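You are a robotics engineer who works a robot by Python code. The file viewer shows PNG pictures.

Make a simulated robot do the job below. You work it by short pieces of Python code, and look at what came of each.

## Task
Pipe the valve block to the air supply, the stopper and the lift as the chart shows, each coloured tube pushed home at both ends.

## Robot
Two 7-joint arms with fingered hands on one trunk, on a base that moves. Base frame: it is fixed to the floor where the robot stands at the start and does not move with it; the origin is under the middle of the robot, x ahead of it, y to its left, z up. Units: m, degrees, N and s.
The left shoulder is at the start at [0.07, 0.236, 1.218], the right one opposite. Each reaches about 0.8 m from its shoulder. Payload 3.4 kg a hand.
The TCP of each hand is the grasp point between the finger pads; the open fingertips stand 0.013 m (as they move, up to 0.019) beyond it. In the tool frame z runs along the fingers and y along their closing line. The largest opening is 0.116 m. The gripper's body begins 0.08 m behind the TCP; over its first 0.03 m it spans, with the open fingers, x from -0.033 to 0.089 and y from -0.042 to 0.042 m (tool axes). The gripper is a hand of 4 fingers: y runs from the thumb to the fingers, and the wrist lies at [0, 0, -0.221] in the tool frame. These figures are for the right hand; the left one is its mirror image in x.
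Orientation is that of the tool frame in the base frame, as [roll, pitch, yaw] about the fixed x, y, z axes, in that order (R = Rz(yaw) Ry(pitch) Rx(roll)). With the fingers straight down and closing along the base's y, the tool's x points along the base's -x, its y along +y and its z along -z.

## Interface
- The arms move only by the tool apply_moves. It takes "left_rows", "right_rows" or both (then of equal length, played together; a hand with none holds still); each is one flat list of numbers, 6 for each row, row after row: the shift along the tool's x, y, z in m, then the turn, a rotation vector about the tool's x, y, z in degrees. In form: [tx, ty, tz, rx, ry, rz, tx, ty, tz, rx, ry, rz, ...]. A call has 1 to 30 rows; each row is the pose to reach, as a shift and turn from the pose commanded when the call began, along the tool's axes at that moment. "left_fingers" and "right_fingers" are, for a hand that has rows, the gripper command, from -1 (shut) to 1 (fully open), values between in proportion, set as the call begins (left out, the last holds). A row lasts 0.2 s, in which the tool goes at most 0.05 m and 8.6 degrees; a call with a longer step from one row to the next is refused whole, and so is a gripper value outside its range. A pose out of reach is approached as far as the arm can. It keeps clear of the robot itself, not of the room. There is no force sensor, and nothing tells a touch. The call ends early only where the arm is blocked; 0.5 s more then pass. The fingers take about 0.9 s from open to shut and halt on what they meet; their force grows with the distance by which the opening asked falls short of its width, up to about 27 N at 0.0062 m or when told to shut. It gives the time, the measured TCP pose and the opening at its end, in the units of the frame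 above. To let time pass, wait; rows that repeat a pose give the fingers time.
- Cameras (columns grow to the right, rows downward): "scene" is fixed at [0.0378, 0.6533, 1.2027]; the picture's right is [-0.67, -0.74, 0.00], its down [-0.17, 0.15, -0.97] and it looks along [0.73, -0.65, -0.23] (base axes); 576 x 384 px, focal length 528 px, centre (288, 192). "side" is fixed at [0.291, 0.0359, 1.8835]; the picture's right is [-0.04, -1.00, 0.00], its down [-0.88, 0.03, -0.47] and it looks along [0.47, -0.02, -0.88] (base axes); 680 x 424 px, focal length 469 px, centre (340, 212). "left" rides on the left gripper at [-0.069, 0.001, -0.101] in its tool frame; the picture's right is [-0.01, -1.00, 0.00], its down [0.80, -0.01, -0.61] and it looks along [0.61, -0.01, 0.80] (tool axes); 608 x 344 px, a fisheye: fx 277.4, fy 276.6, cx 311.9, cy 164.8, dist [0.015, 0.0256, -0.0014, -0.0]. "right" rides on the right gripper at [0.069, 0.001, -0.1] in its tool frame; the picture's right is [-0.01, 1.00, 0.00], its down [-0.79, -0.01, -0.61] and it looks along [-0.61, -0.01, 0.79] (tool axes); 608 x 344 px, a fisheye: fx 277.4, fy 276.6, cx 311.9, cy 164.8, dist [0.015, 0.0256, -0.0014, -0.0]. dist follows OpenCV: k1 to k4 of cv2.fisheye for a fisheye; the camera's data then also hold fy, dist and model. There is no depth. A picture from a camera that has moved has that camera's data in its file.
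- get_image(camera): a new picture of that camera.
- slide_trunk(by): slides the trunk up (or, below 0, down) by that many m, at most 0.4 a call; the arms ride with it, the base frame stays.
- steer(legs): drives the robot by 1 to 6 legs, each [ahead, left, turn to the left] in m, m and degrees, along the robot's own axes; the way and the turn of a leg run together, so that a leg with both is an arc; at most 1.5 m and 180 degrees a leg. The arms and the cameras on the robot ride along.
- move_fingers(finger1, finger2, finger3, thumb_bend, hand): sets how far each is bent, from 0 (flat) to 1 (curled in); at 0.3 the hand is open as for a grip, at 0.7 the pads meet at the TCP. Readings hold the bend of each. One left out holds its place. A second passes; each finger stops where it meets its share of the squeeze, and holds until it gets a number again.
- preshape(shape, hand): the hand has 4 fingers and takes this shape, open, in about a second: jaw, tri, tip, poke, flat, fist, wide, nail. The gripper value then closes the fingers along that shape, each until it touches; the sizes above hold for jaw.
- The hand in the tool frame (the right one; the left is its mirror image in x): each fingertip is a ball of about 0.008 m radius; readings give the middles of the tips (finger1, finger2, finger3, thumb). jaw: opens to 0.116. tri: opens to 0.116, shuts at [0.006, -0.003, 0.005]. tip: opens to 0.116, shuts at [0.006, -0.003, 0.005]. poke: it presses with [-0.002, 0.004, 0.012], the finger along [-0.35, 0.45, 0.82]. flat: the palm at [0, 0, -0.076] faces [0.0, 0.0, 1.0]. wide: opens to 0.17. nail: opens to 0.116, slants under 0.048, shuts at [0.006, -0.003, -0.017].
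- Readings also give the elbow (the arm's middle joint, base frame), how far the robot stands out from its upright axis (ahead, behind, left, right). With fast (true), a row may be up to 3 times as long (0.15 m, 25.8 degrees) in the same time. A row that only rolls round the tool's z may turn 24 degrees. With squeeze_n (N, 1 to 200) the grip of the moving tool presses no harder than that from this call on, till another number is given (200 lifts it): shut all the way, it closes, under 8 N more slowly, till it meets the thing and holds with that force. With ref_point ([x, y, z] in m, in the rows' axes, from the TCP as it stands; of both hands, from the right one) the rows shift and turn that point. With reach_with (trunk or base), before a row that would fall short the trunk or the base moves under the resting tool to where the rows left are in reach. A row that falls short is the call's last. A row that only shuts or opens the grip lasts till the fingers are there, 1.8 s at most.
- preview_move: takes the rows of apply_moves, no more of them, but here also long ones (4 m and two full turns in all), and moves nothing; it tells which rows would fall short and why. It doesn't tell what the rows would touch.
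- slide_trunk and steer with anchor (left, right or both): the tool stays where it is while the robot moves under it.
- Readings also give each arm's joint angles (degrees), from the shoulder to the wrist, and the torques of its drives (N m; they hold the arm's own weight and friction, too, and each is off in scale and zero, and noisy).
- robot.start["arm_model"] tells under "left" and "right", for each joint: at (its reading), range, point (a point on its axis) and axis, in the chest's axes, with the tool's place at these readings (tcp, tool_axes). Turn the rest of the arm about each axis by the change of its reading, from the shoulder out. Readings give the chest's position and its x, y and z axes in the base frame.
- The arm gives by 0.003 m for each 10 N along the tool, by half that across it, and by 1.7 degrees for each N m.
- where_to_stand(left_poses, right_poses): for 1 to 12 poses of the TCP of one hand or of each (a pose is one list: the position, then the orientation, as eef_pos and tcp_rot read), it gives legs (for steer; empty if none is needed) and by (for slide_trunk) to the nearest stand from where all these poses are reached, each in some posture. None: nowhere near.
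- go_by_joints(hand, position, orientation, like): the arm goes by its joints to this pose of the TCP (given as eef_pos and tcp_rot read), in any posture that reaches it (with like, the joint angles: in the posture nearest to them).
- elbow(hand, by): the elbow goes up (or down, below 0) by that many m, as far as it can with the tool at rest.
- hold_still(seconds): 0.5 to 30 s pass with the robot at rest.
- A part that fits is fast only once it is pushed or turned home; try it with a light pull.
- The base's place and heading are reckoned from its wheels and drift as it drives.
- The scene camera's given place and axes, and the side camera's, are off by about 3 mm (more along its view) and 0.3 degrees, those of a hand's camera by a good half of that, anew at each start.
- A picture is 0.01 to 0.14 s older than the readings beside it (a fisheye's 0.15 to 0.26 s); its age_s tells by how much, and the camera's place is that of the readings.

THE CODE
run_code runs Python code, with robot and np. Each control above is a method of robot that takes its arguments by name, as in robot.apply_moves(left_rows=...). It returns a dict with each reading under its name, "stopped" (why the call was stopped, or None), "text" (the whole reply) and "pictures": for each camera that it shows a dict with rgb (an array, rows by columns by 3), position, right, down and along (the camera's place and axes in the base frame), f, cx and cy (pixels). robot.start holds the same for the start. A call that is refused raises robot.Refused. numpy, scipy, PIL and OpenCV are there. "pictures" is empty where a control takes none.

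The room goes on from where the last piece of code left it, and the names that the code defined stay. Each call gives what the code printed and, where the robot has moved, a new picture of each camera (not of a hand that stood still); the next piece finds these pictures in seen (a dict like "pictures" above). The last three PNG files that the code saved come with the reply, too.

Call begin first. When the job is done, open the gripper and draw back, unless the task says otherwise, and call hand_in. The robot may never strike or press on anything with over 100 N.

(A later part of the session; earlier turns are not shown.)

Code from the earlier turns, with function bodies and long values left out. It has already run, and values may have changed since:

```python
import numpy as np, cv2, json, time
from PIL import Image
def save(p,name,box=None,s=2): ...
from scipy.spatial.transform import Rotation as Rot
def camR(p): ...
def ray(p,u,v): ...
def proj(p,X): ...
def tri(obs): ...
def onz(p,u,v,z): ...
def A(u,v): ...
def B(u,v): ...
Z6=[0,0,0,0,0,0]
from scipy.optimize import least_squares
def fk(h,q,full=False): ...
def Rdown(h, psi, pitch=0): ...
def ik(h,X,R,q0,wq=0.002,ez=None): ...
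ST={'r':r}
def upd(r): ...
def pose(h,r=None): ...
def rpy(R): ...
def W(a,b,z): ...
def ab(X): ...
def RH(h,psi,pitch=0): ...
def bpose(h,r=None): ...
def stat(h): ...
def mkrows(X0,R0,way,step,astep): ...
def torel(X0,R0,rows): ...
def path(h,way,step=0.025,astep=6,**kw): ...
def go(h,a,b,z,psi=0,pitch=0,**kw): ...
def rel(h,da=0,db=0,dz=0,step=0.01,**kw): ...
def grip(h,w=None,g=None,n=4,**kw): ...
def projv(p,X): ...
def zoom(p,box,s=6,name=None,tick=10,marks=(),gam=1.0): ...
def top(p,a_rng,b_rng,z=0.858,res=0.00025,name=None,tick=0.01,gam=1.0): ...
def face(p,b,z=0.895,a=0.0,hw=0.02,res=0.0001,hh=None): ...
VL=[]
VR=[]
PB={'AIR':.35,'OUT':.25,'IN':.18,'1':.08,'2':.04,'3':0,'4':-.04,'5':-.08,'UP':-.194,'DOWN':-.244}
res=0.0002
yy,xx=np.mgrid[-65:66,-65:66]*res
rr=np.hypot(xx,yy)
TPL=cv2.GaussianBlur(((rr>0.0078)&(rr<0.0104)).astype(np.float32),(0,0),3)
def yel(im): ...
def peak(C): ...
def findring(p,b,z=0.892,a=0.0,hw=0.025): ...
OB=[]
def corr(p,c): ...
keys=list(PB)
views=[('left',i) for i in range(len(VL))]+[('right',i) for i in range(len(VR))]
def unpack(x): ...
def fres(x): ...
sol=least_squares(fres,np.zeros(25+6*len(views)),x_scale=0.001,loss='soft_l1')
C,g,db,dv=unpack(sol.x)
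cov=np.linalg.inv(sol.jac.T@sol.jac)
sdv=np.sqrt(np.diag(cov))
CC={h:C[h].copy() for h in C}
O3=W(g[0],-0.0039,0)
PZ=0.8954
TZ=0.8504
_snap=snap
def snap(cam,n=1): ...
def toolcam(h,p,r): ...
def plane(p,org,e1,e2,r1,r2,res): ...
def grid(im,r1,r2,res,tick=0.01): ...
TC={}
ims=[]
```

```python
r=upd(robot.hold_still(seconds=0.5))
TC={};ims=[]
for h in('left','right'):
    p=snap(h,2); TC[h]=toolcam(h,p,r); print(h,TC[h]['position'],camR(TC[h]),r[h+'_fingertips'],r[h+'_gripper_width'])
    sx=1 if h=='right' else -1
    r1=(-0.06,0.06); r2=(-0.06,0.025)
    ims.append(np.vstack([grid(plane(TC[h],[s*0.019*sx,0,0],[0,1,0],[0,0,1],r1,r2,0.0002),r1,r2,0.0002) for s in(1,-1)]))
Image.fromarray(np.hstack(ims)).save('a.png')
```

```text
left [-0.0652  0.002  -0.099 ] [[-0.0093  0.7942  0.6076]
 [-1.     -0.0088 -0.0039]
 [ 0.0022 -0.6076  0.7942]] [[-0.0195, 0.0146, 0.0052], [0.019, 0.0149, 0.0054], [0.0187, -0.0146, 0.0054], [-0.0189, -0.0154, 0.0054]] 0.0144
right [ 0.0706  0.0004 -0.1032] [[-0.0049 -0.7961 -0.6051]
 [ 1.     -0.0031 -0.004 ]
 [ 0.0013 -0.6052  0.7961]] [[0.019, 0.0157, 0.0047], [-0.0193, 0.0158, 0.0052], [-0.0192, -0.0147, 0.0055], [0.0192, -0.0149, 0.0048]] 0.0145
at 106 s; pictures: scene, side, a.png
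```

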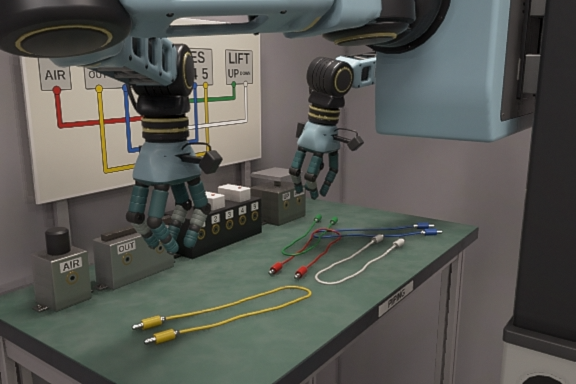

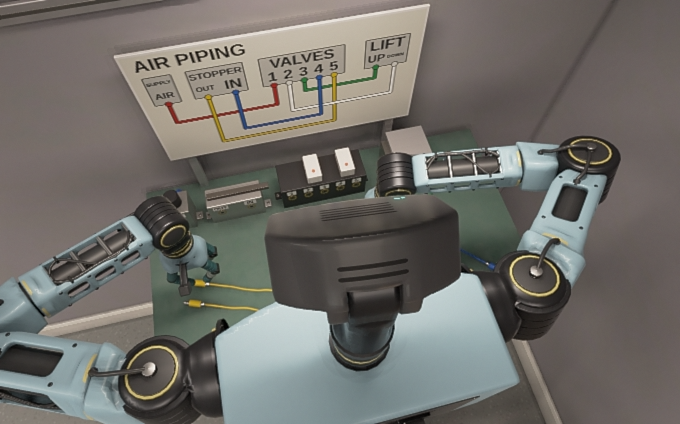

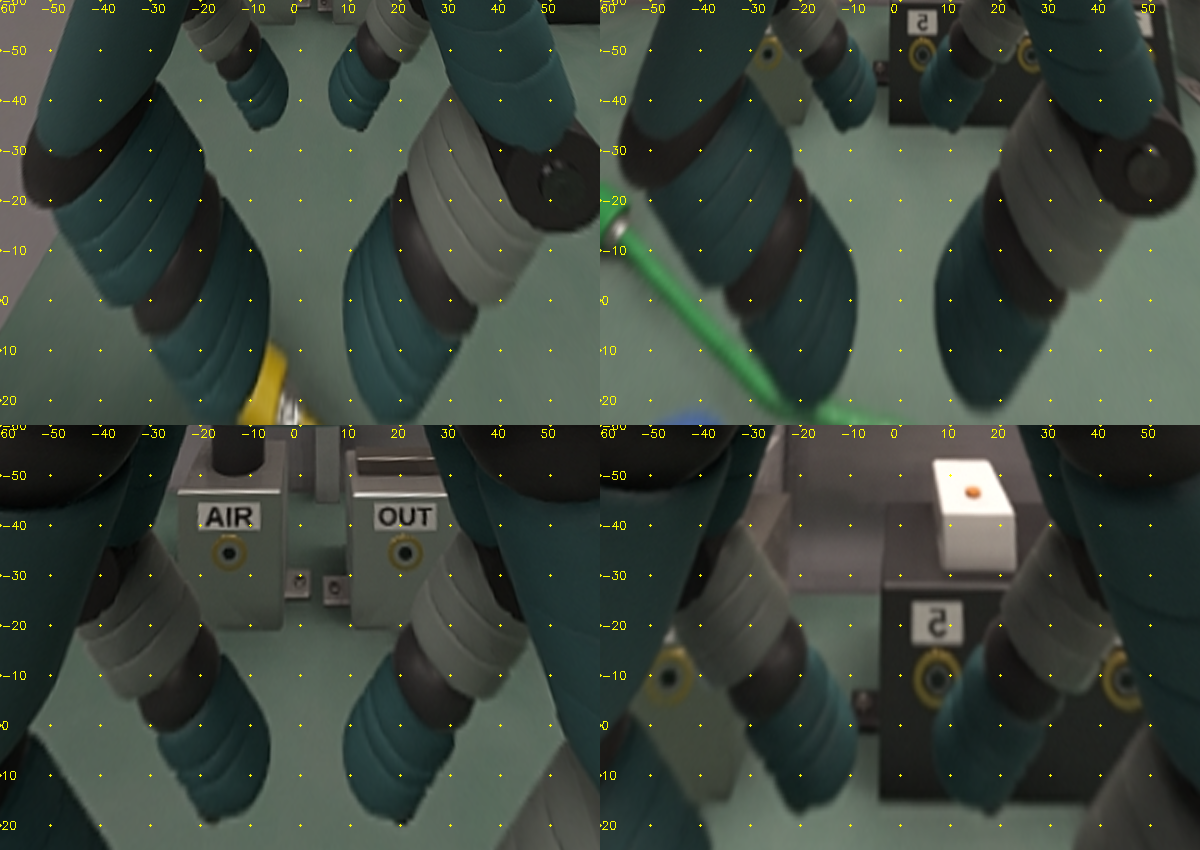

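```python
grip('right',w=0.06)
go('right',-0.11,-0.187,0.905,0,0); robot.hold_still(seconds=0.5); pa=snap('right',2)
go('right',-0.13,-0.187,0.905,0,-25); robot.hold_still(seconds=0.5); pb=snap('right',2); stat('right')
i1=top(pa,(-0.18,-0.08),(-0.24,-0.13),TZ+0.005,0.0002); i2=top(pb,(-0.18,-0.08),(-0.24,-0.13),TZ+0.005,0.0002)
Image.fromarray(np.hstack([i1,i2])).save('a.png')
```

```text
right [-0.1298 -0.1864  0.9078] 0.32 -24.7 -0.09 w 0.0596 q [64.2, 72.8, -102.2, 133.7, 31.4, -62.5, -11.9] el [-0.352 -0.44   1.228]
at 112 s; pictures: scene, right, side, a.png
```

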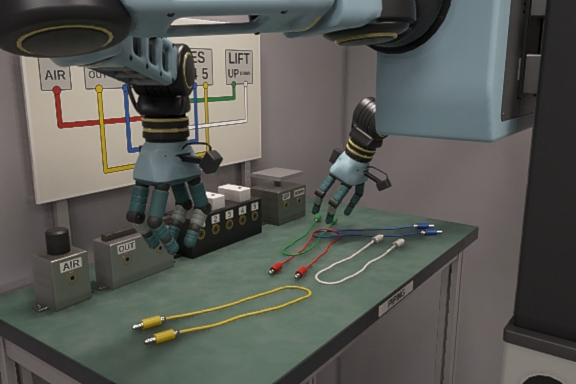

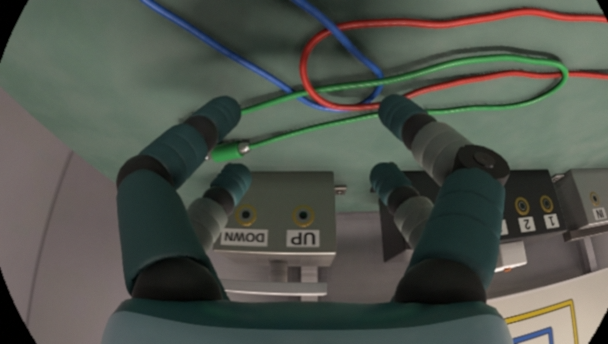

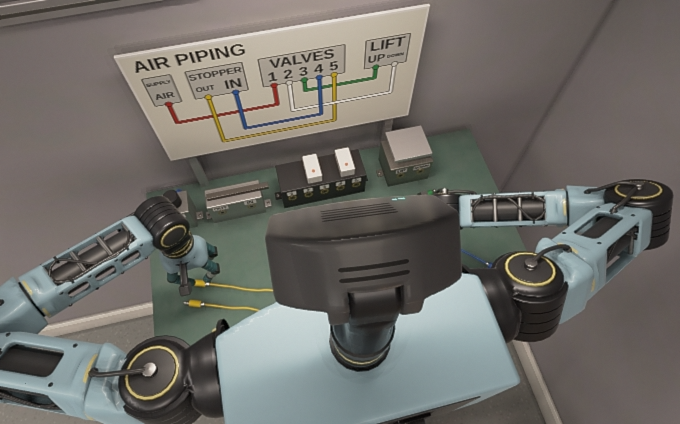

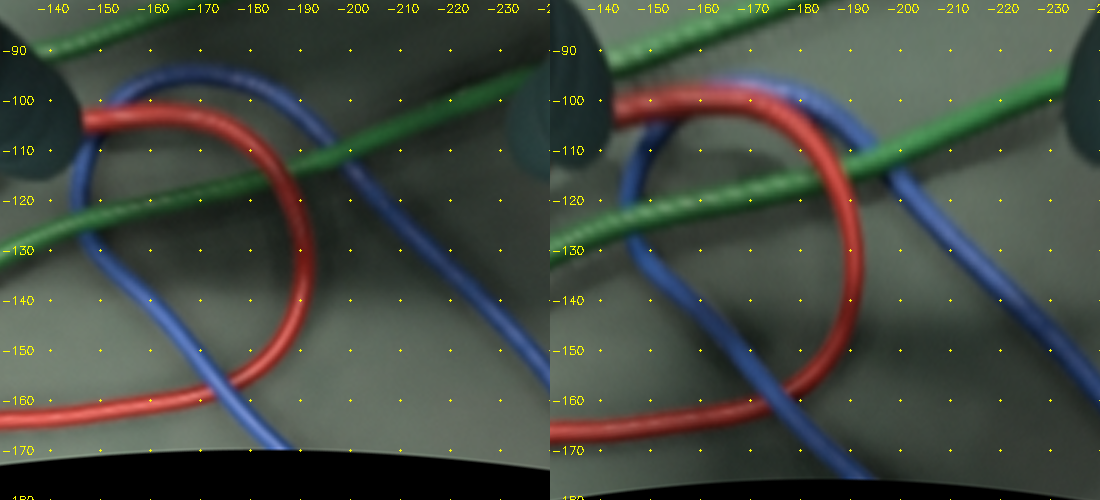

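```python
go('right',-0.10,-0.20,0.93,0,0)
for i in range(6):
    r=upd(robot.apply_moves(right_rows=[0,0,-0.005,0,0,0]+Z6*2)) if i<4 else upd(robot.hold_still(seconds=0.5))
    p=_snap('right'); t=toolcam('right',p,r); f=findring(corr(p,CC['right']),PB['UP'],PZ,0,0.02)
    print(bpose('right'),ab(p['position']),t['position'],np.array(f[:3]))
```

```text
(array([-0.0992, -0.1996,  0.929 ]), np.float64(0.12), np.float64(-0.4), np.float64(-0.1)) [-0.1684 -0.1983  1.0295] [ 0.0685  0.0013 -0.101 ] [-0.1937  0.8942  0.8596]
(array([-0.0994, -0.2006,  0.9277]), np.float64(0.12), np.float64(-0.4), np.float64(-0.1)) [-0.1686 -0.1995  1.0281] [ 0.0685  0.0011 -0.1009] [-0.195   0.8932  0.8558]
(array([-0.0976, -0.1995,  0.9281]), np.float64(0.12), np.float64(-0.4), np.float64(-0.1)) [-0.1687 -0.1988  1.0284] [ 0.0704  0.0007 -0.1008] [-0.1953  0.8934  0.8694]
(array([-0.0976, -0.1992,  0.928 ]), np.float64(0.12), np.float64(-0.4), np.float64(-0.1)) [-0.1687 -0.1985  1.0282] [ 0.0704  0.0007 -0.1007] [-0.1939  0.8938  0.8612]
(array([-0.0975, -0.1992,  0.9279]), np.float64(0.12), np.float64(-0.4), np.float64(-0.1)) [-0.1686 -0.1985  1.0282] [ 0.0704  0.0007 -0.1008] [-0.1947  0.8939  0.8719]
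(array([-0.0975, -0.1992,  0.928 ]), np.float64(0.12), np.float64(-0.4), np.float64(-0.1)) [-0.1686 -0.1985  1.0282] [ 0.0704  0.0007 -0.1007] [-0.1946  0.8939  0.864 ]
at 119 s; pictures: scene, right, side
```

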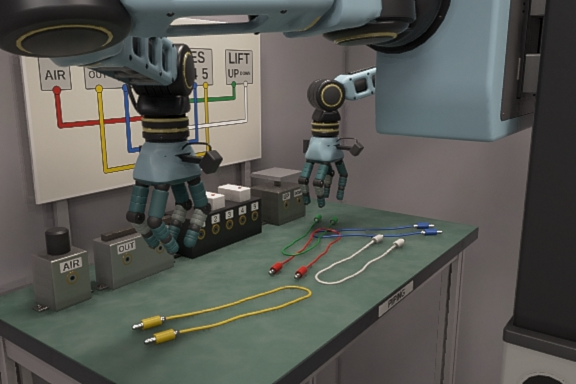

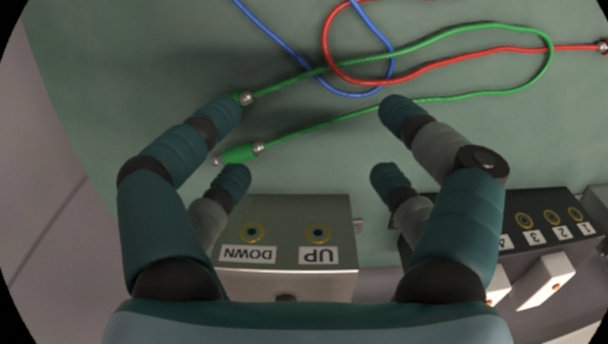

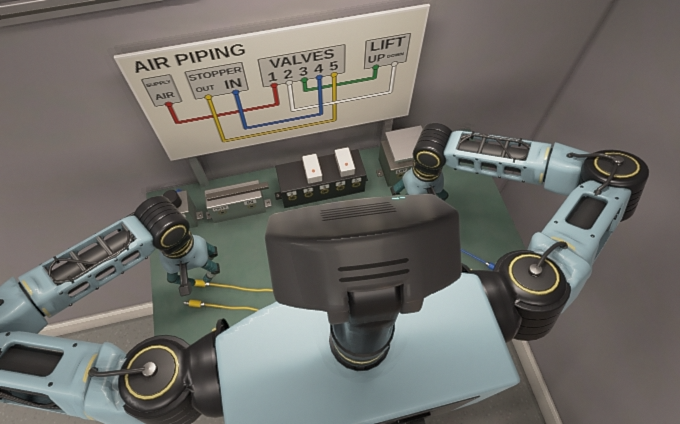

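```python
MT={'right':np.array([0.069,0.001,-0.1005]),'left':np.array([-0.069,0.001,-0.101])}
def settle(h,n=1,t=0.5):
    r=upd(robot.hold_still(seconds=t)); p0=_snap(h,n); X,R=pose(h)
    Xc=p0['position']-R@MT[h]; ST['est',h]=(0.65*Xc+0.35*X,R); return corr(p0,CC[h])
def tp(h,fwd,y=0,z=0): return np.array([-fwd if h=='right' else fwd,y,z])
def place(h,pt,a,b,z,psi,pitch=0):
    R=RH(h,psi,pitch); return W(a,b,z)-R@pt,R
def fine(h,X,R,step=0.01,**kw):
    X0,R0=ST['est',h]; rows=mkrows(X0,R0,[(X,R)],step,4)
    return upd(robot.apply_moves(**{h+'_rows':torel(X0,R0,rows)},**kw))
h='right'
grip(h,w=0.014)
REAR=lambda h:tp(h,-0.019,0,0.005); FRONT=lambda h:tp(h,0.019,0,0.005)
path(h,[place(h,REAR(h),-0.131,-0.1905,TZ+0.05,0,-25),place(h,REAR(h),-0.131,-0.1905,TZ+0.025,0,-25)])
p=settle(h); X,R=ST['est',h]; print(ab(X+R@REAR(h)))
fine(h,*place(h,REAR(h),-0.131,-0.1905,TZ+0.0095,0,-25),step=0.005)
p=settle(h,2); X,R=ST['est',h]; print(ab(X+R@REAR(h))); stat(h)
zoom(p,(230,50,390,190),6,'a.png')
```

```text
[-0.1347 -0.1899  0.8763]
[-0.13   -0.1921  0.8607]
right [-0.1156 -0.1917  0.8722] 0.32 -25.0 -0.09 w 0.0139 q [65.8, 69.2, -107.4, 126.8, 29.1, -57.5, -10.0] el [-0.34  -0.427  1.219]
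at 125 s; pictures: scene, right, side, a.png
```

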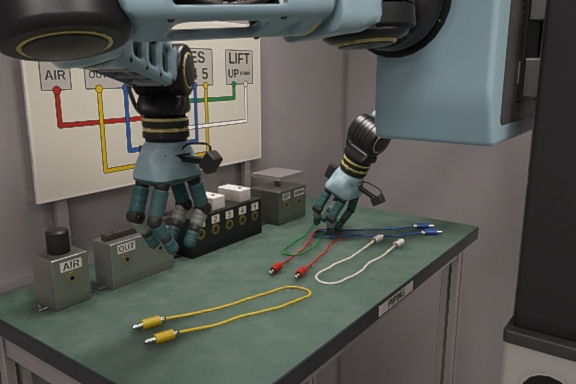

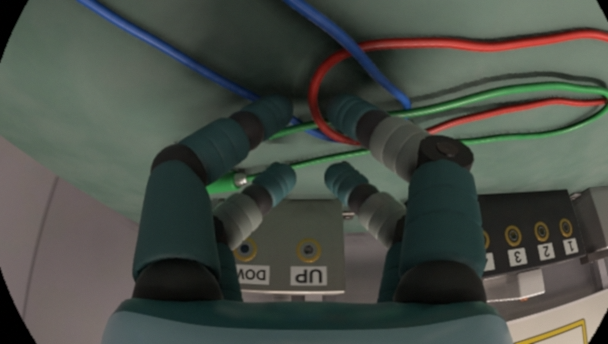

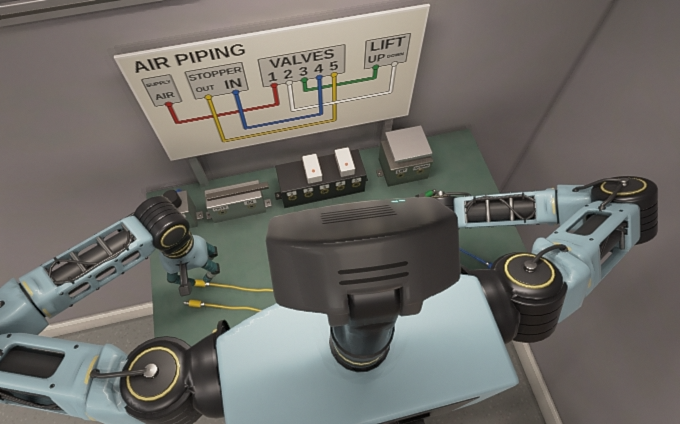

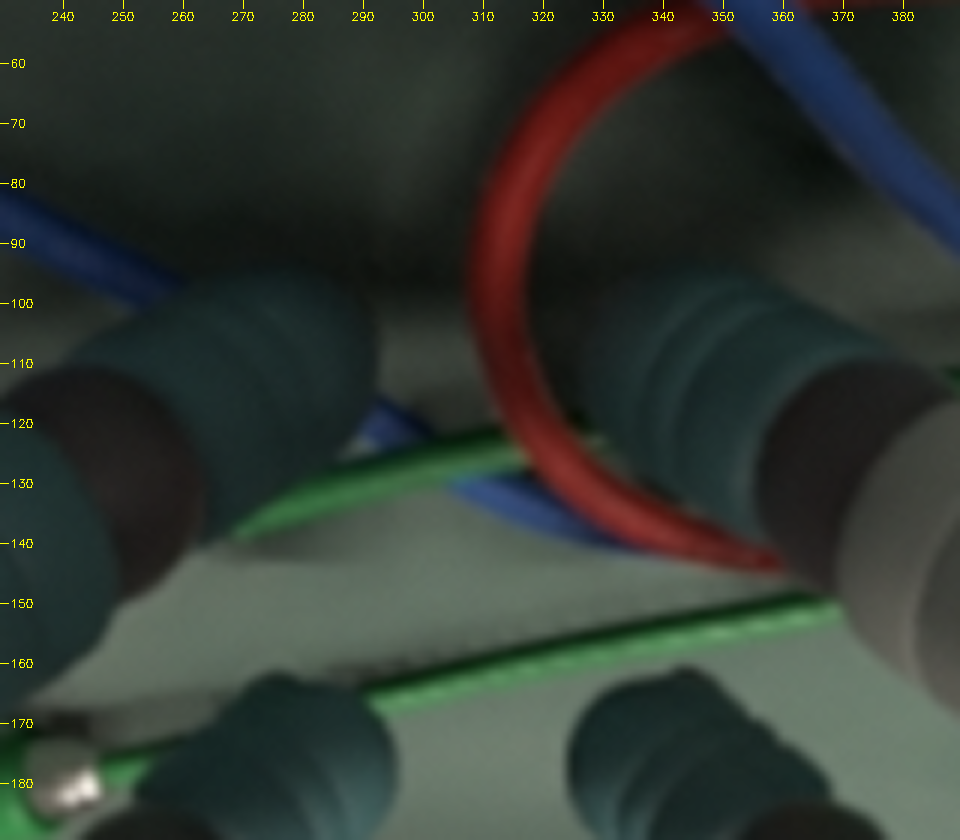

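```python
rel(h,-0.001,0.0012,-0.001)
grip(h,g=-1,n=6,squeeze_n=10); stat(h); print(ST['r']['right_fingertips'])
p1=snap(h)
rel(h,0,0,0.03,step=0.006); stat(h); print(ST['r']['right_fingertips'])
p2=settle(h)
Image.fromarray(np.hstack([zoom(p1,(240,40,380,200),4),zoom(p2,(240,40,380,200),4)])).save('a.png')
```

```text
right [-0.1174 -0.1904  0.872 ] 0.32 -24.8 -0.18 w 0.0 q [65.9, 69.0, -107.3, 127.0, 29.4, -58.0, -10.2] el [-0.339 -0.429  1.219]
[[0.0193, 0.0057, 0.0063], [-0.0192, 0.0048, 0.0068], [-0.0186, -0.0063, 0.006], [0.0178, -0.0088, 0.0062]]
right [-0.1146 -0.1897  0.9015] 0.12 -25.0 -0.0 w 0.0 q [68.3, 71.6, -105.3, 131.0, 33.2, -60.6, -12.5] el [-0.343 -0.433  1.226]
[[0.0193, 0.0057, 0.0063], [-0.0192, 0.0048, 0.0068], [-0.0186, -0.0063, 0.006], [0.0178, -0.0088, 0.0062]]
at 129 s; pictures: scene, right, side, a.png
```

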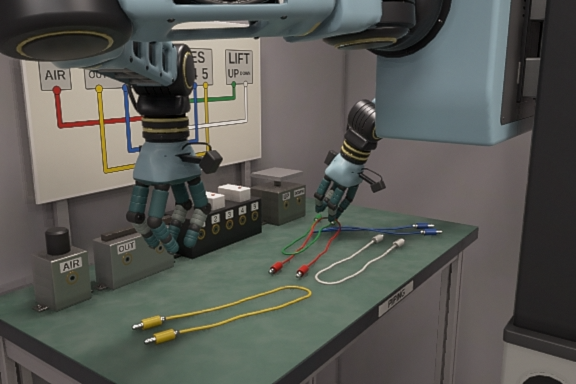

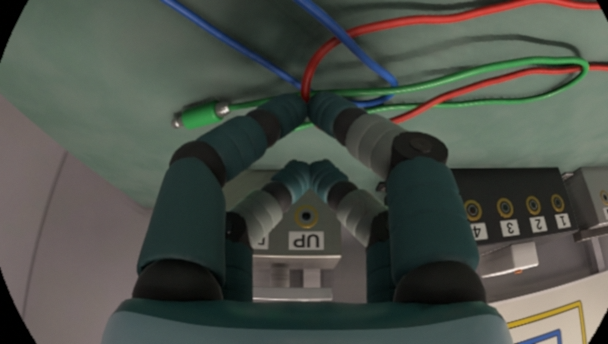

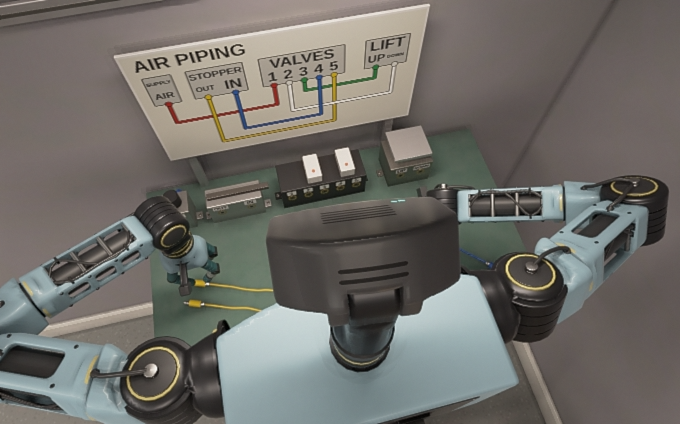

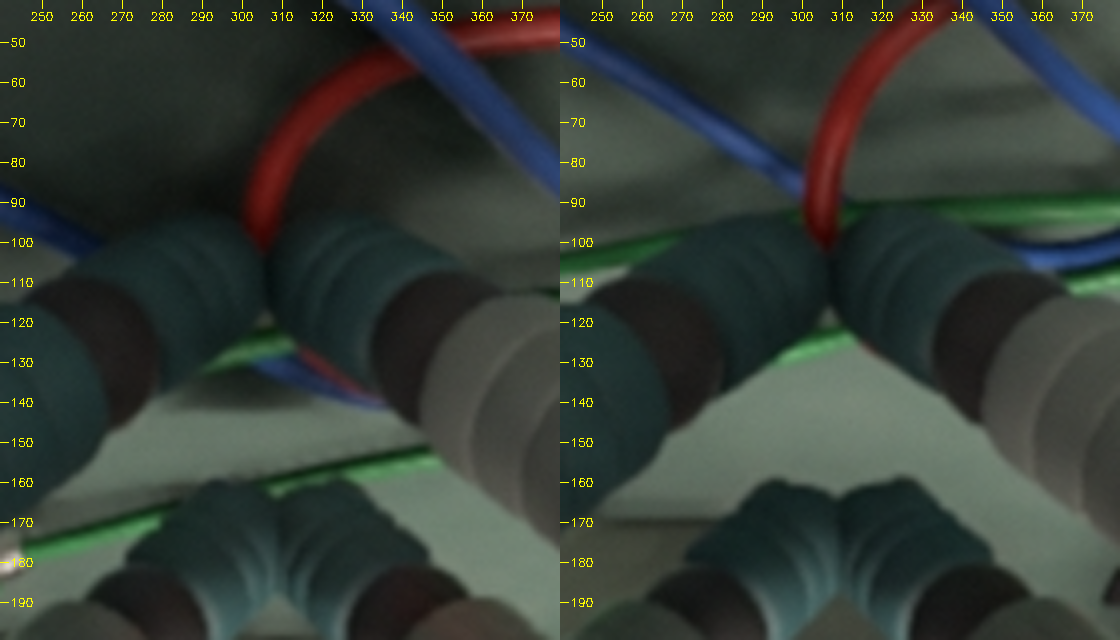

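```python
grip('left',w=0.116)
go('left',-0.17,0.22,0.97,-70,-20); stat('left')
go('right',-0.125,-0.17,1.0,0,-25,step=0.012); stat('right')
p=snap('scene'); zoom(p,(230,130,480,310),5,'a.png',tick=50)
```

```text
left [-0.1711  0.2202  0.97  ] -69.88 -20.0 0.09 w 0.1153 q [78.2, 74.1, -100.6, 136.5, 73.5, -57.6, -95.9] el [-0.35   0.547  1.251]
right [-0.1269 -0.1698  1.0008] 0.22 -25.0 -0.0 w 0.0 q [76.8, 75.4, -96.1, 143.3, 48.3, -73.6, -15.5] el [-0.355 -0.44   1.257]
at 137 s; pictures: scene, right, left, side, a.png
```

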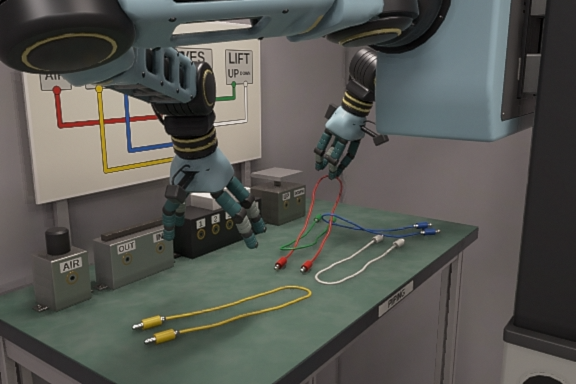

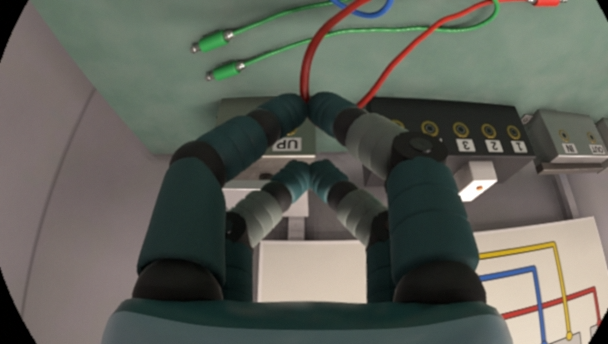

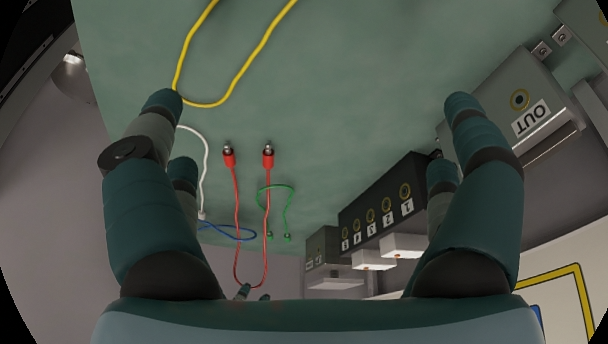

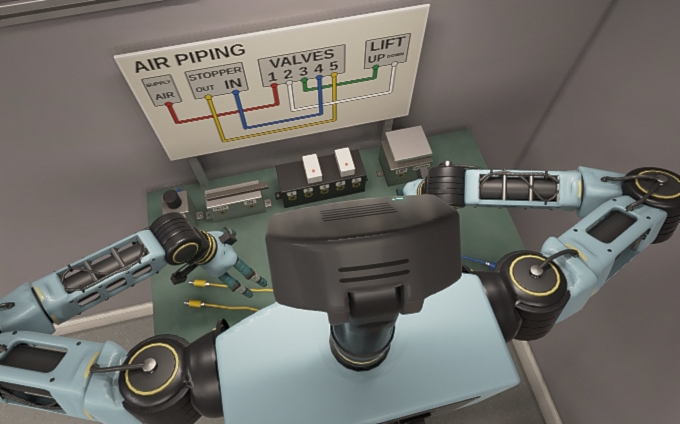

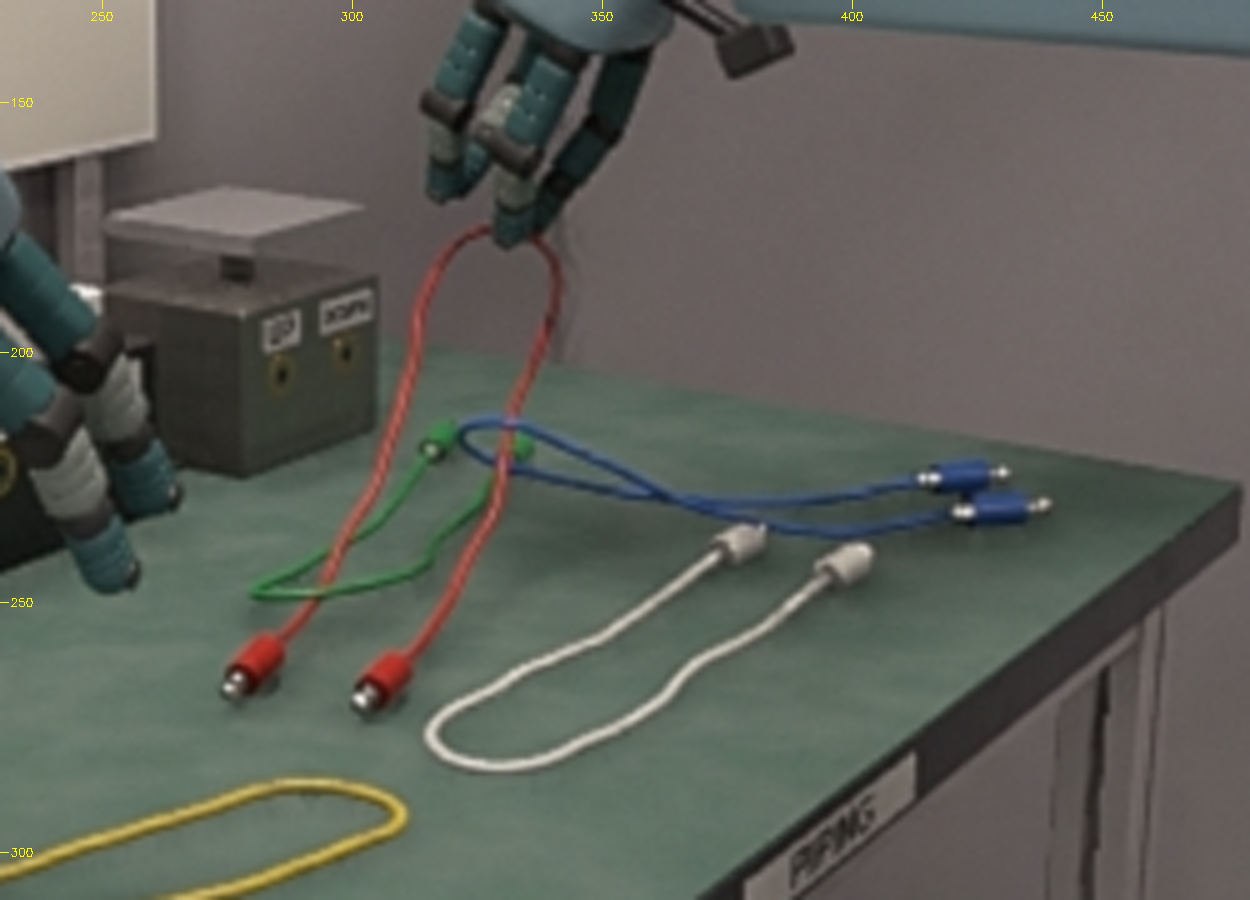

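```python
go('right',-0.15,-0.15,1.05,0,-10,step=0.012,astep=3); stat('right')
p1=snap('scene')
upd(robot.slide_trunk(by=0.05)); stat('right')
p2=snap('scene')
Image.fromarray(np.hstack([zoom(p,(250,110,450,300),3,tick=50) for p in(p1,p2)])).save('a.png')
```

```text
right [-0.1504 -0.1513  1.049 ] -0.48 -10.1 -0.2 w 0.0 q [84.7, 68.4, -87.1, 138.7, 77.5, -86.8, -19.0] el [-0.319 -0.427  1.266]
right [-0.1493 -0.1506  1.0976] -0.38 -10.0 -0.2 w 0.0 q [88.5, 68.3, -90.1, 138.7, 78.9, -86.2, -18.8] el [-0.321 -0.429  1.32 ]
at 141 s; pictures: scene, right, left, side, a.png
```

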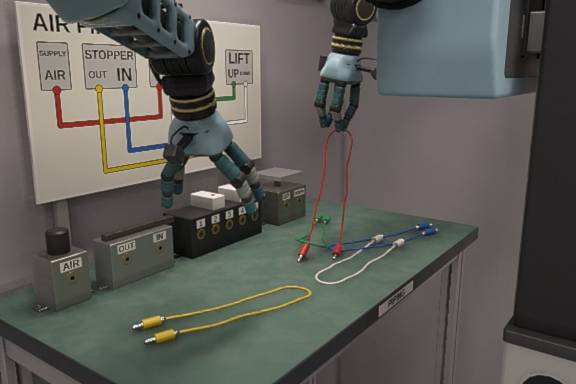

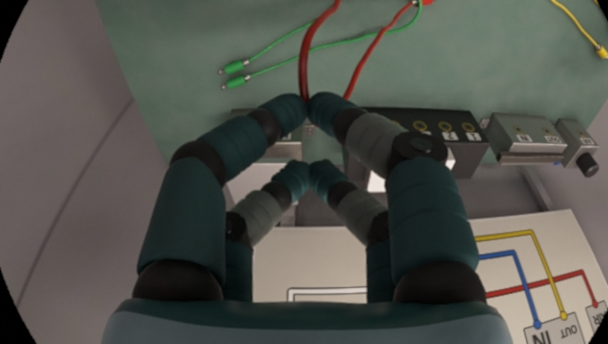

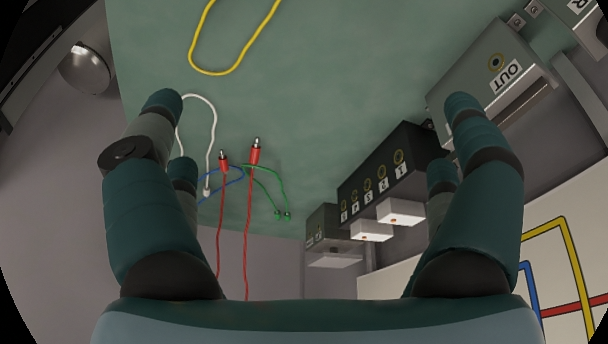

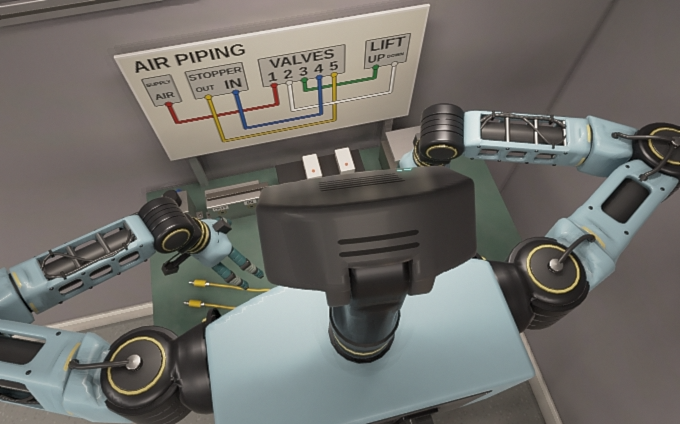

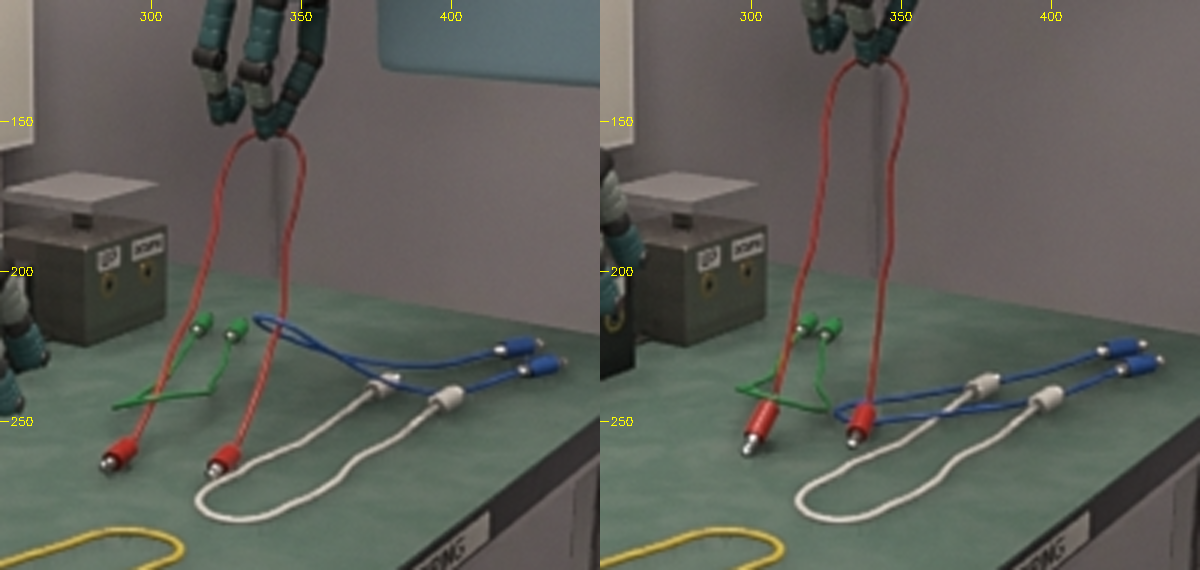

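```python
go('right',-0.15,-0.13,1.135,0,0,step=0.008,astep=3); stat('right')
p1=snap('scene')
upd(robot.slide_trunk(by=0.05)); stat('right')
p2=snap('scene')
Image.fromarray(np.hstack([zoom(p,(270,160,450,300),4,tick=50) for p in(p1,p2)])).save('a.png')
```

```text
right [-0.1507 -0.1305  1.1381] -0.08 -0.2 -0.1 w 0.0 q [92.3, 59.7, -85.2, 129.4, 94.9, -94.3, -19.9] el [-0.286 -0.404  1.334]
right [-0.1507 -0.1305  1.1875] -0.08 -0.1 -0.1 w 0.0 q [91.4, 59.7, -84.8, 129.4, 94.4, -94.4, -19.9] el [-0.286 -0.403  1.385]
at 146 s; pictures: scene, right, left, side, a.png
```

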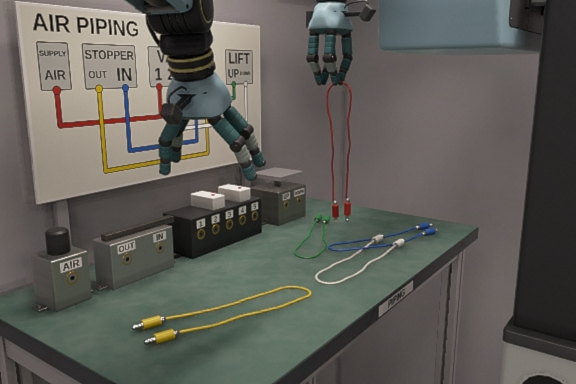

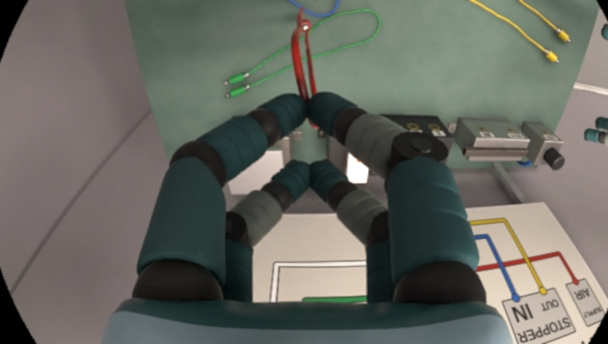

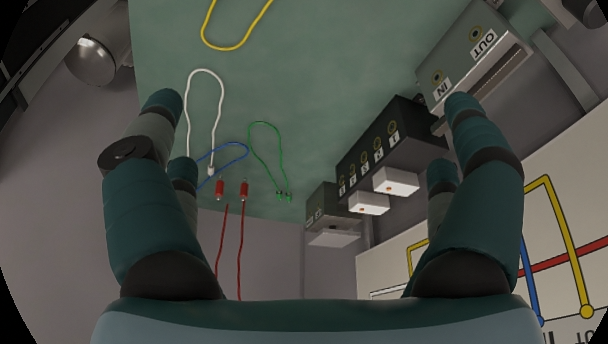

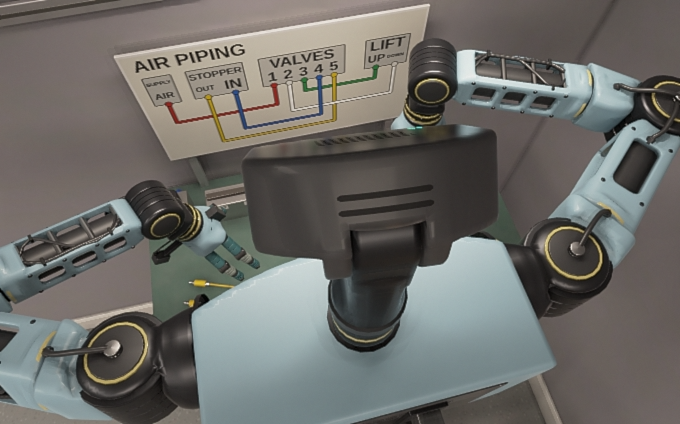

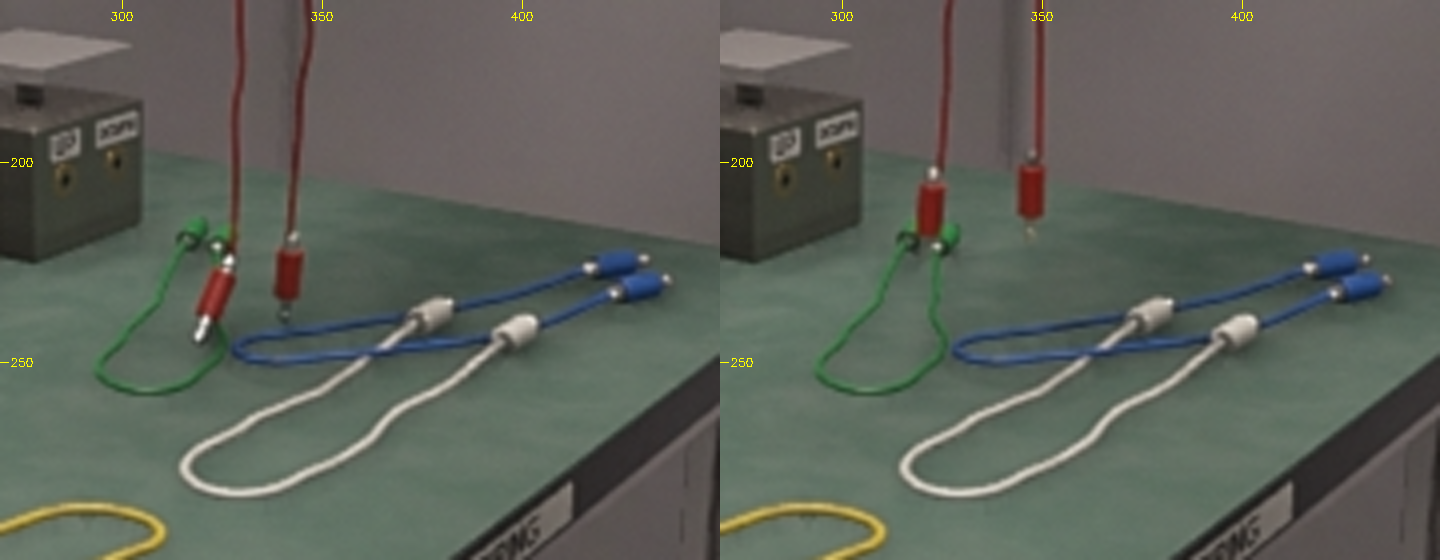

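```python
go('left',-0.2,0.39,1.05,-20,0); stat('left')
go('right',-0.105,0.15,1.19,0,0,step=0.015); stat('right')
robot.hold_still(seconds=1.5)
way=[(W(-0.105,0.15,1.165),RH(h,0))]
for th in (8,16,25,35,45,55,65,75,84):
    t=np.radians(th); way.append((W(-0.105,0.15-0.28*np.sin(t),0.857+0.285*np.cos(t)),RH(h,0)))
path(h,way[:5],step=0.012); p1=snap('scene'); stat(h)
zoom(p1,(150,130,450,330),4,'a.png',tick=50)
```

```text
left [-0.1993  0.3914  1.05  ] -20.18 -0.1 -0.0 w 0.1153 q [78.0, 92.7, -100.7, 132.7, 74.4, -72.9, -67.9] el [-0.436  0.565  1.367]
right [-0.1075  0.1512  1.1897] 0.32 -0.1 0.4 w 0.0 q [93.3, -1.0, -86.7, 81.9, 92.7, -93.2, -7.3] el [-0.175 -0.15   1.393]
right [-0.1041 -0.0137  1.094 ] -0.18 0.4 0.1 w 0.0 q [86.0, 31.4, -96.6, 108.0, 84.2, -82.7, -12.6] el [-0.198 -0.3    1.357]
at 165 s; pictures: scene, right, left, side, a.png
```

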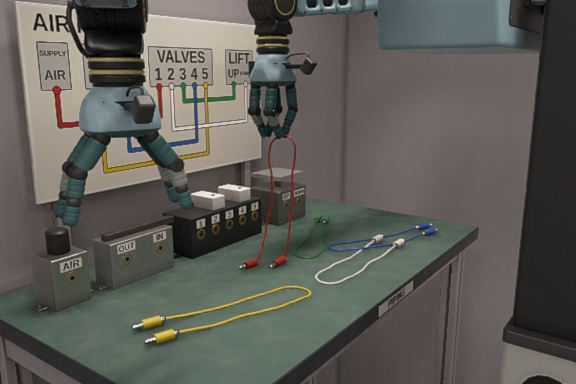

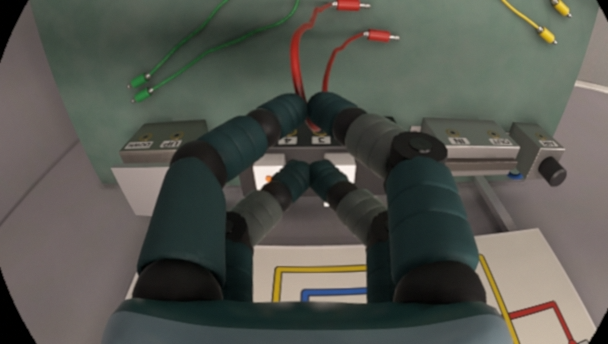

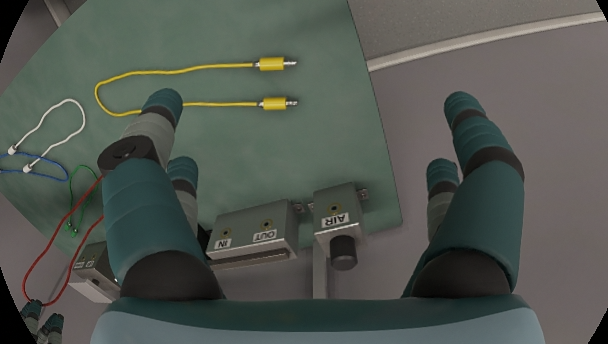

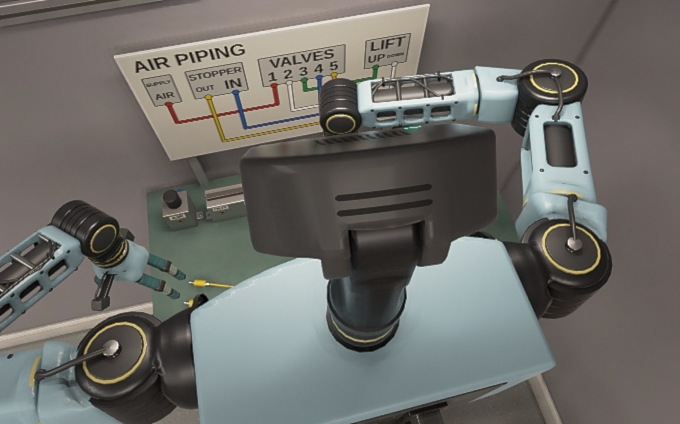

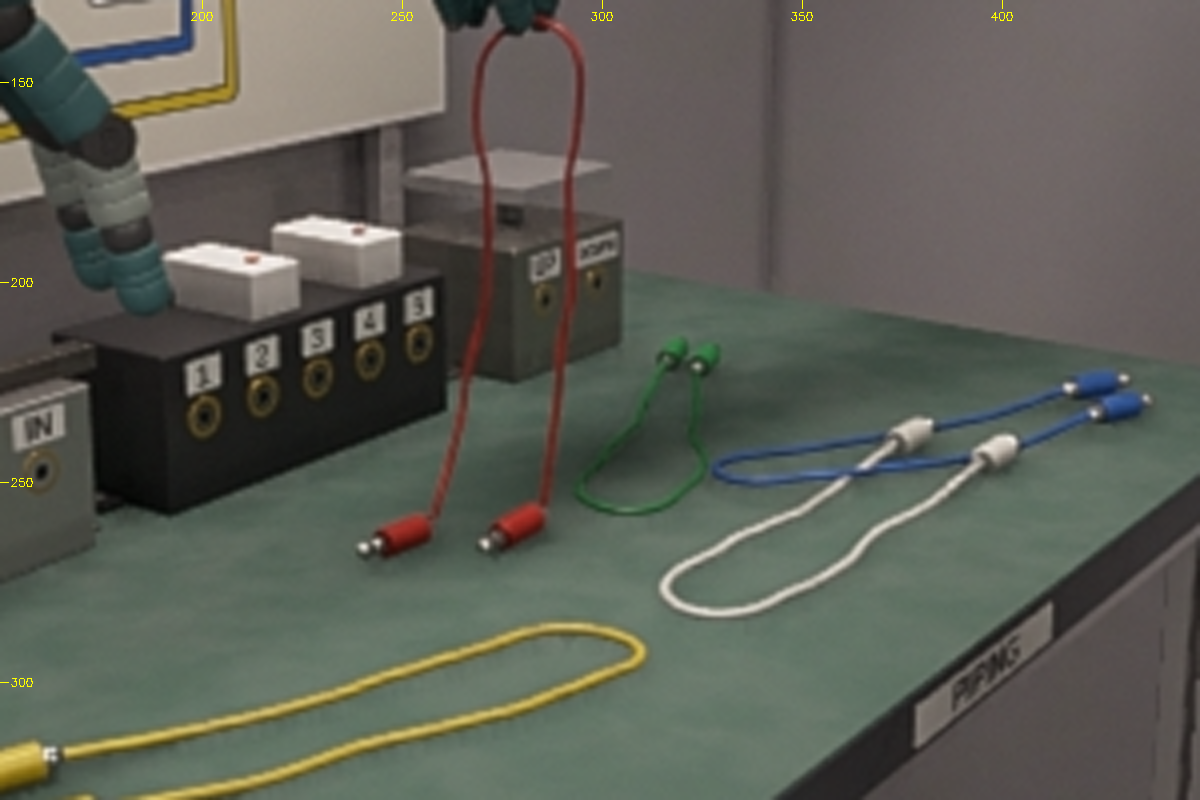

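```python
way=[]
for b,z in ((-0.045,1.05),(-0.075,1.0),(-0.10,0.94),(-0.115,0.89),(-0.118,0.875)): way.append((W(-0.095,b,z),RH(h,0)))
path(h,way,step=0.012); stat(h)
grip(h,w=0.03); 
rel(h,0,0,0.08,step=0.015)
upd(robot.slide_trunk(by=-0.1+0.0)) if False else None
go(h,-0.13,-0.13,0.98,0); grip(h,w=0.1); p=settle(h); stat(h)
top(p,(-0.24,0.0),(-0.32,0.2),TZ+0.005,0.0004,'a.png',0.04)
```

```text
right [-0.0941 -0.1167  0.8744] -0.18 -0.1 -0.2 w 0.0 q [64.7, 37.0, -108.3, 88.8, 66.6, -57.6, -27.8] el [-0.239 -0.324  1.27 ]
right [-0.1293 -0.1289  0.9814] 0.32 0.1 -0.2 w 0.1003 q [74.7, 51.0, -105.7, 113.3, 68.9, -69.2, -22.7] el [-0.26  -0.376  1.318]
at 177 s; pictures: scene, right, side, a.png
```

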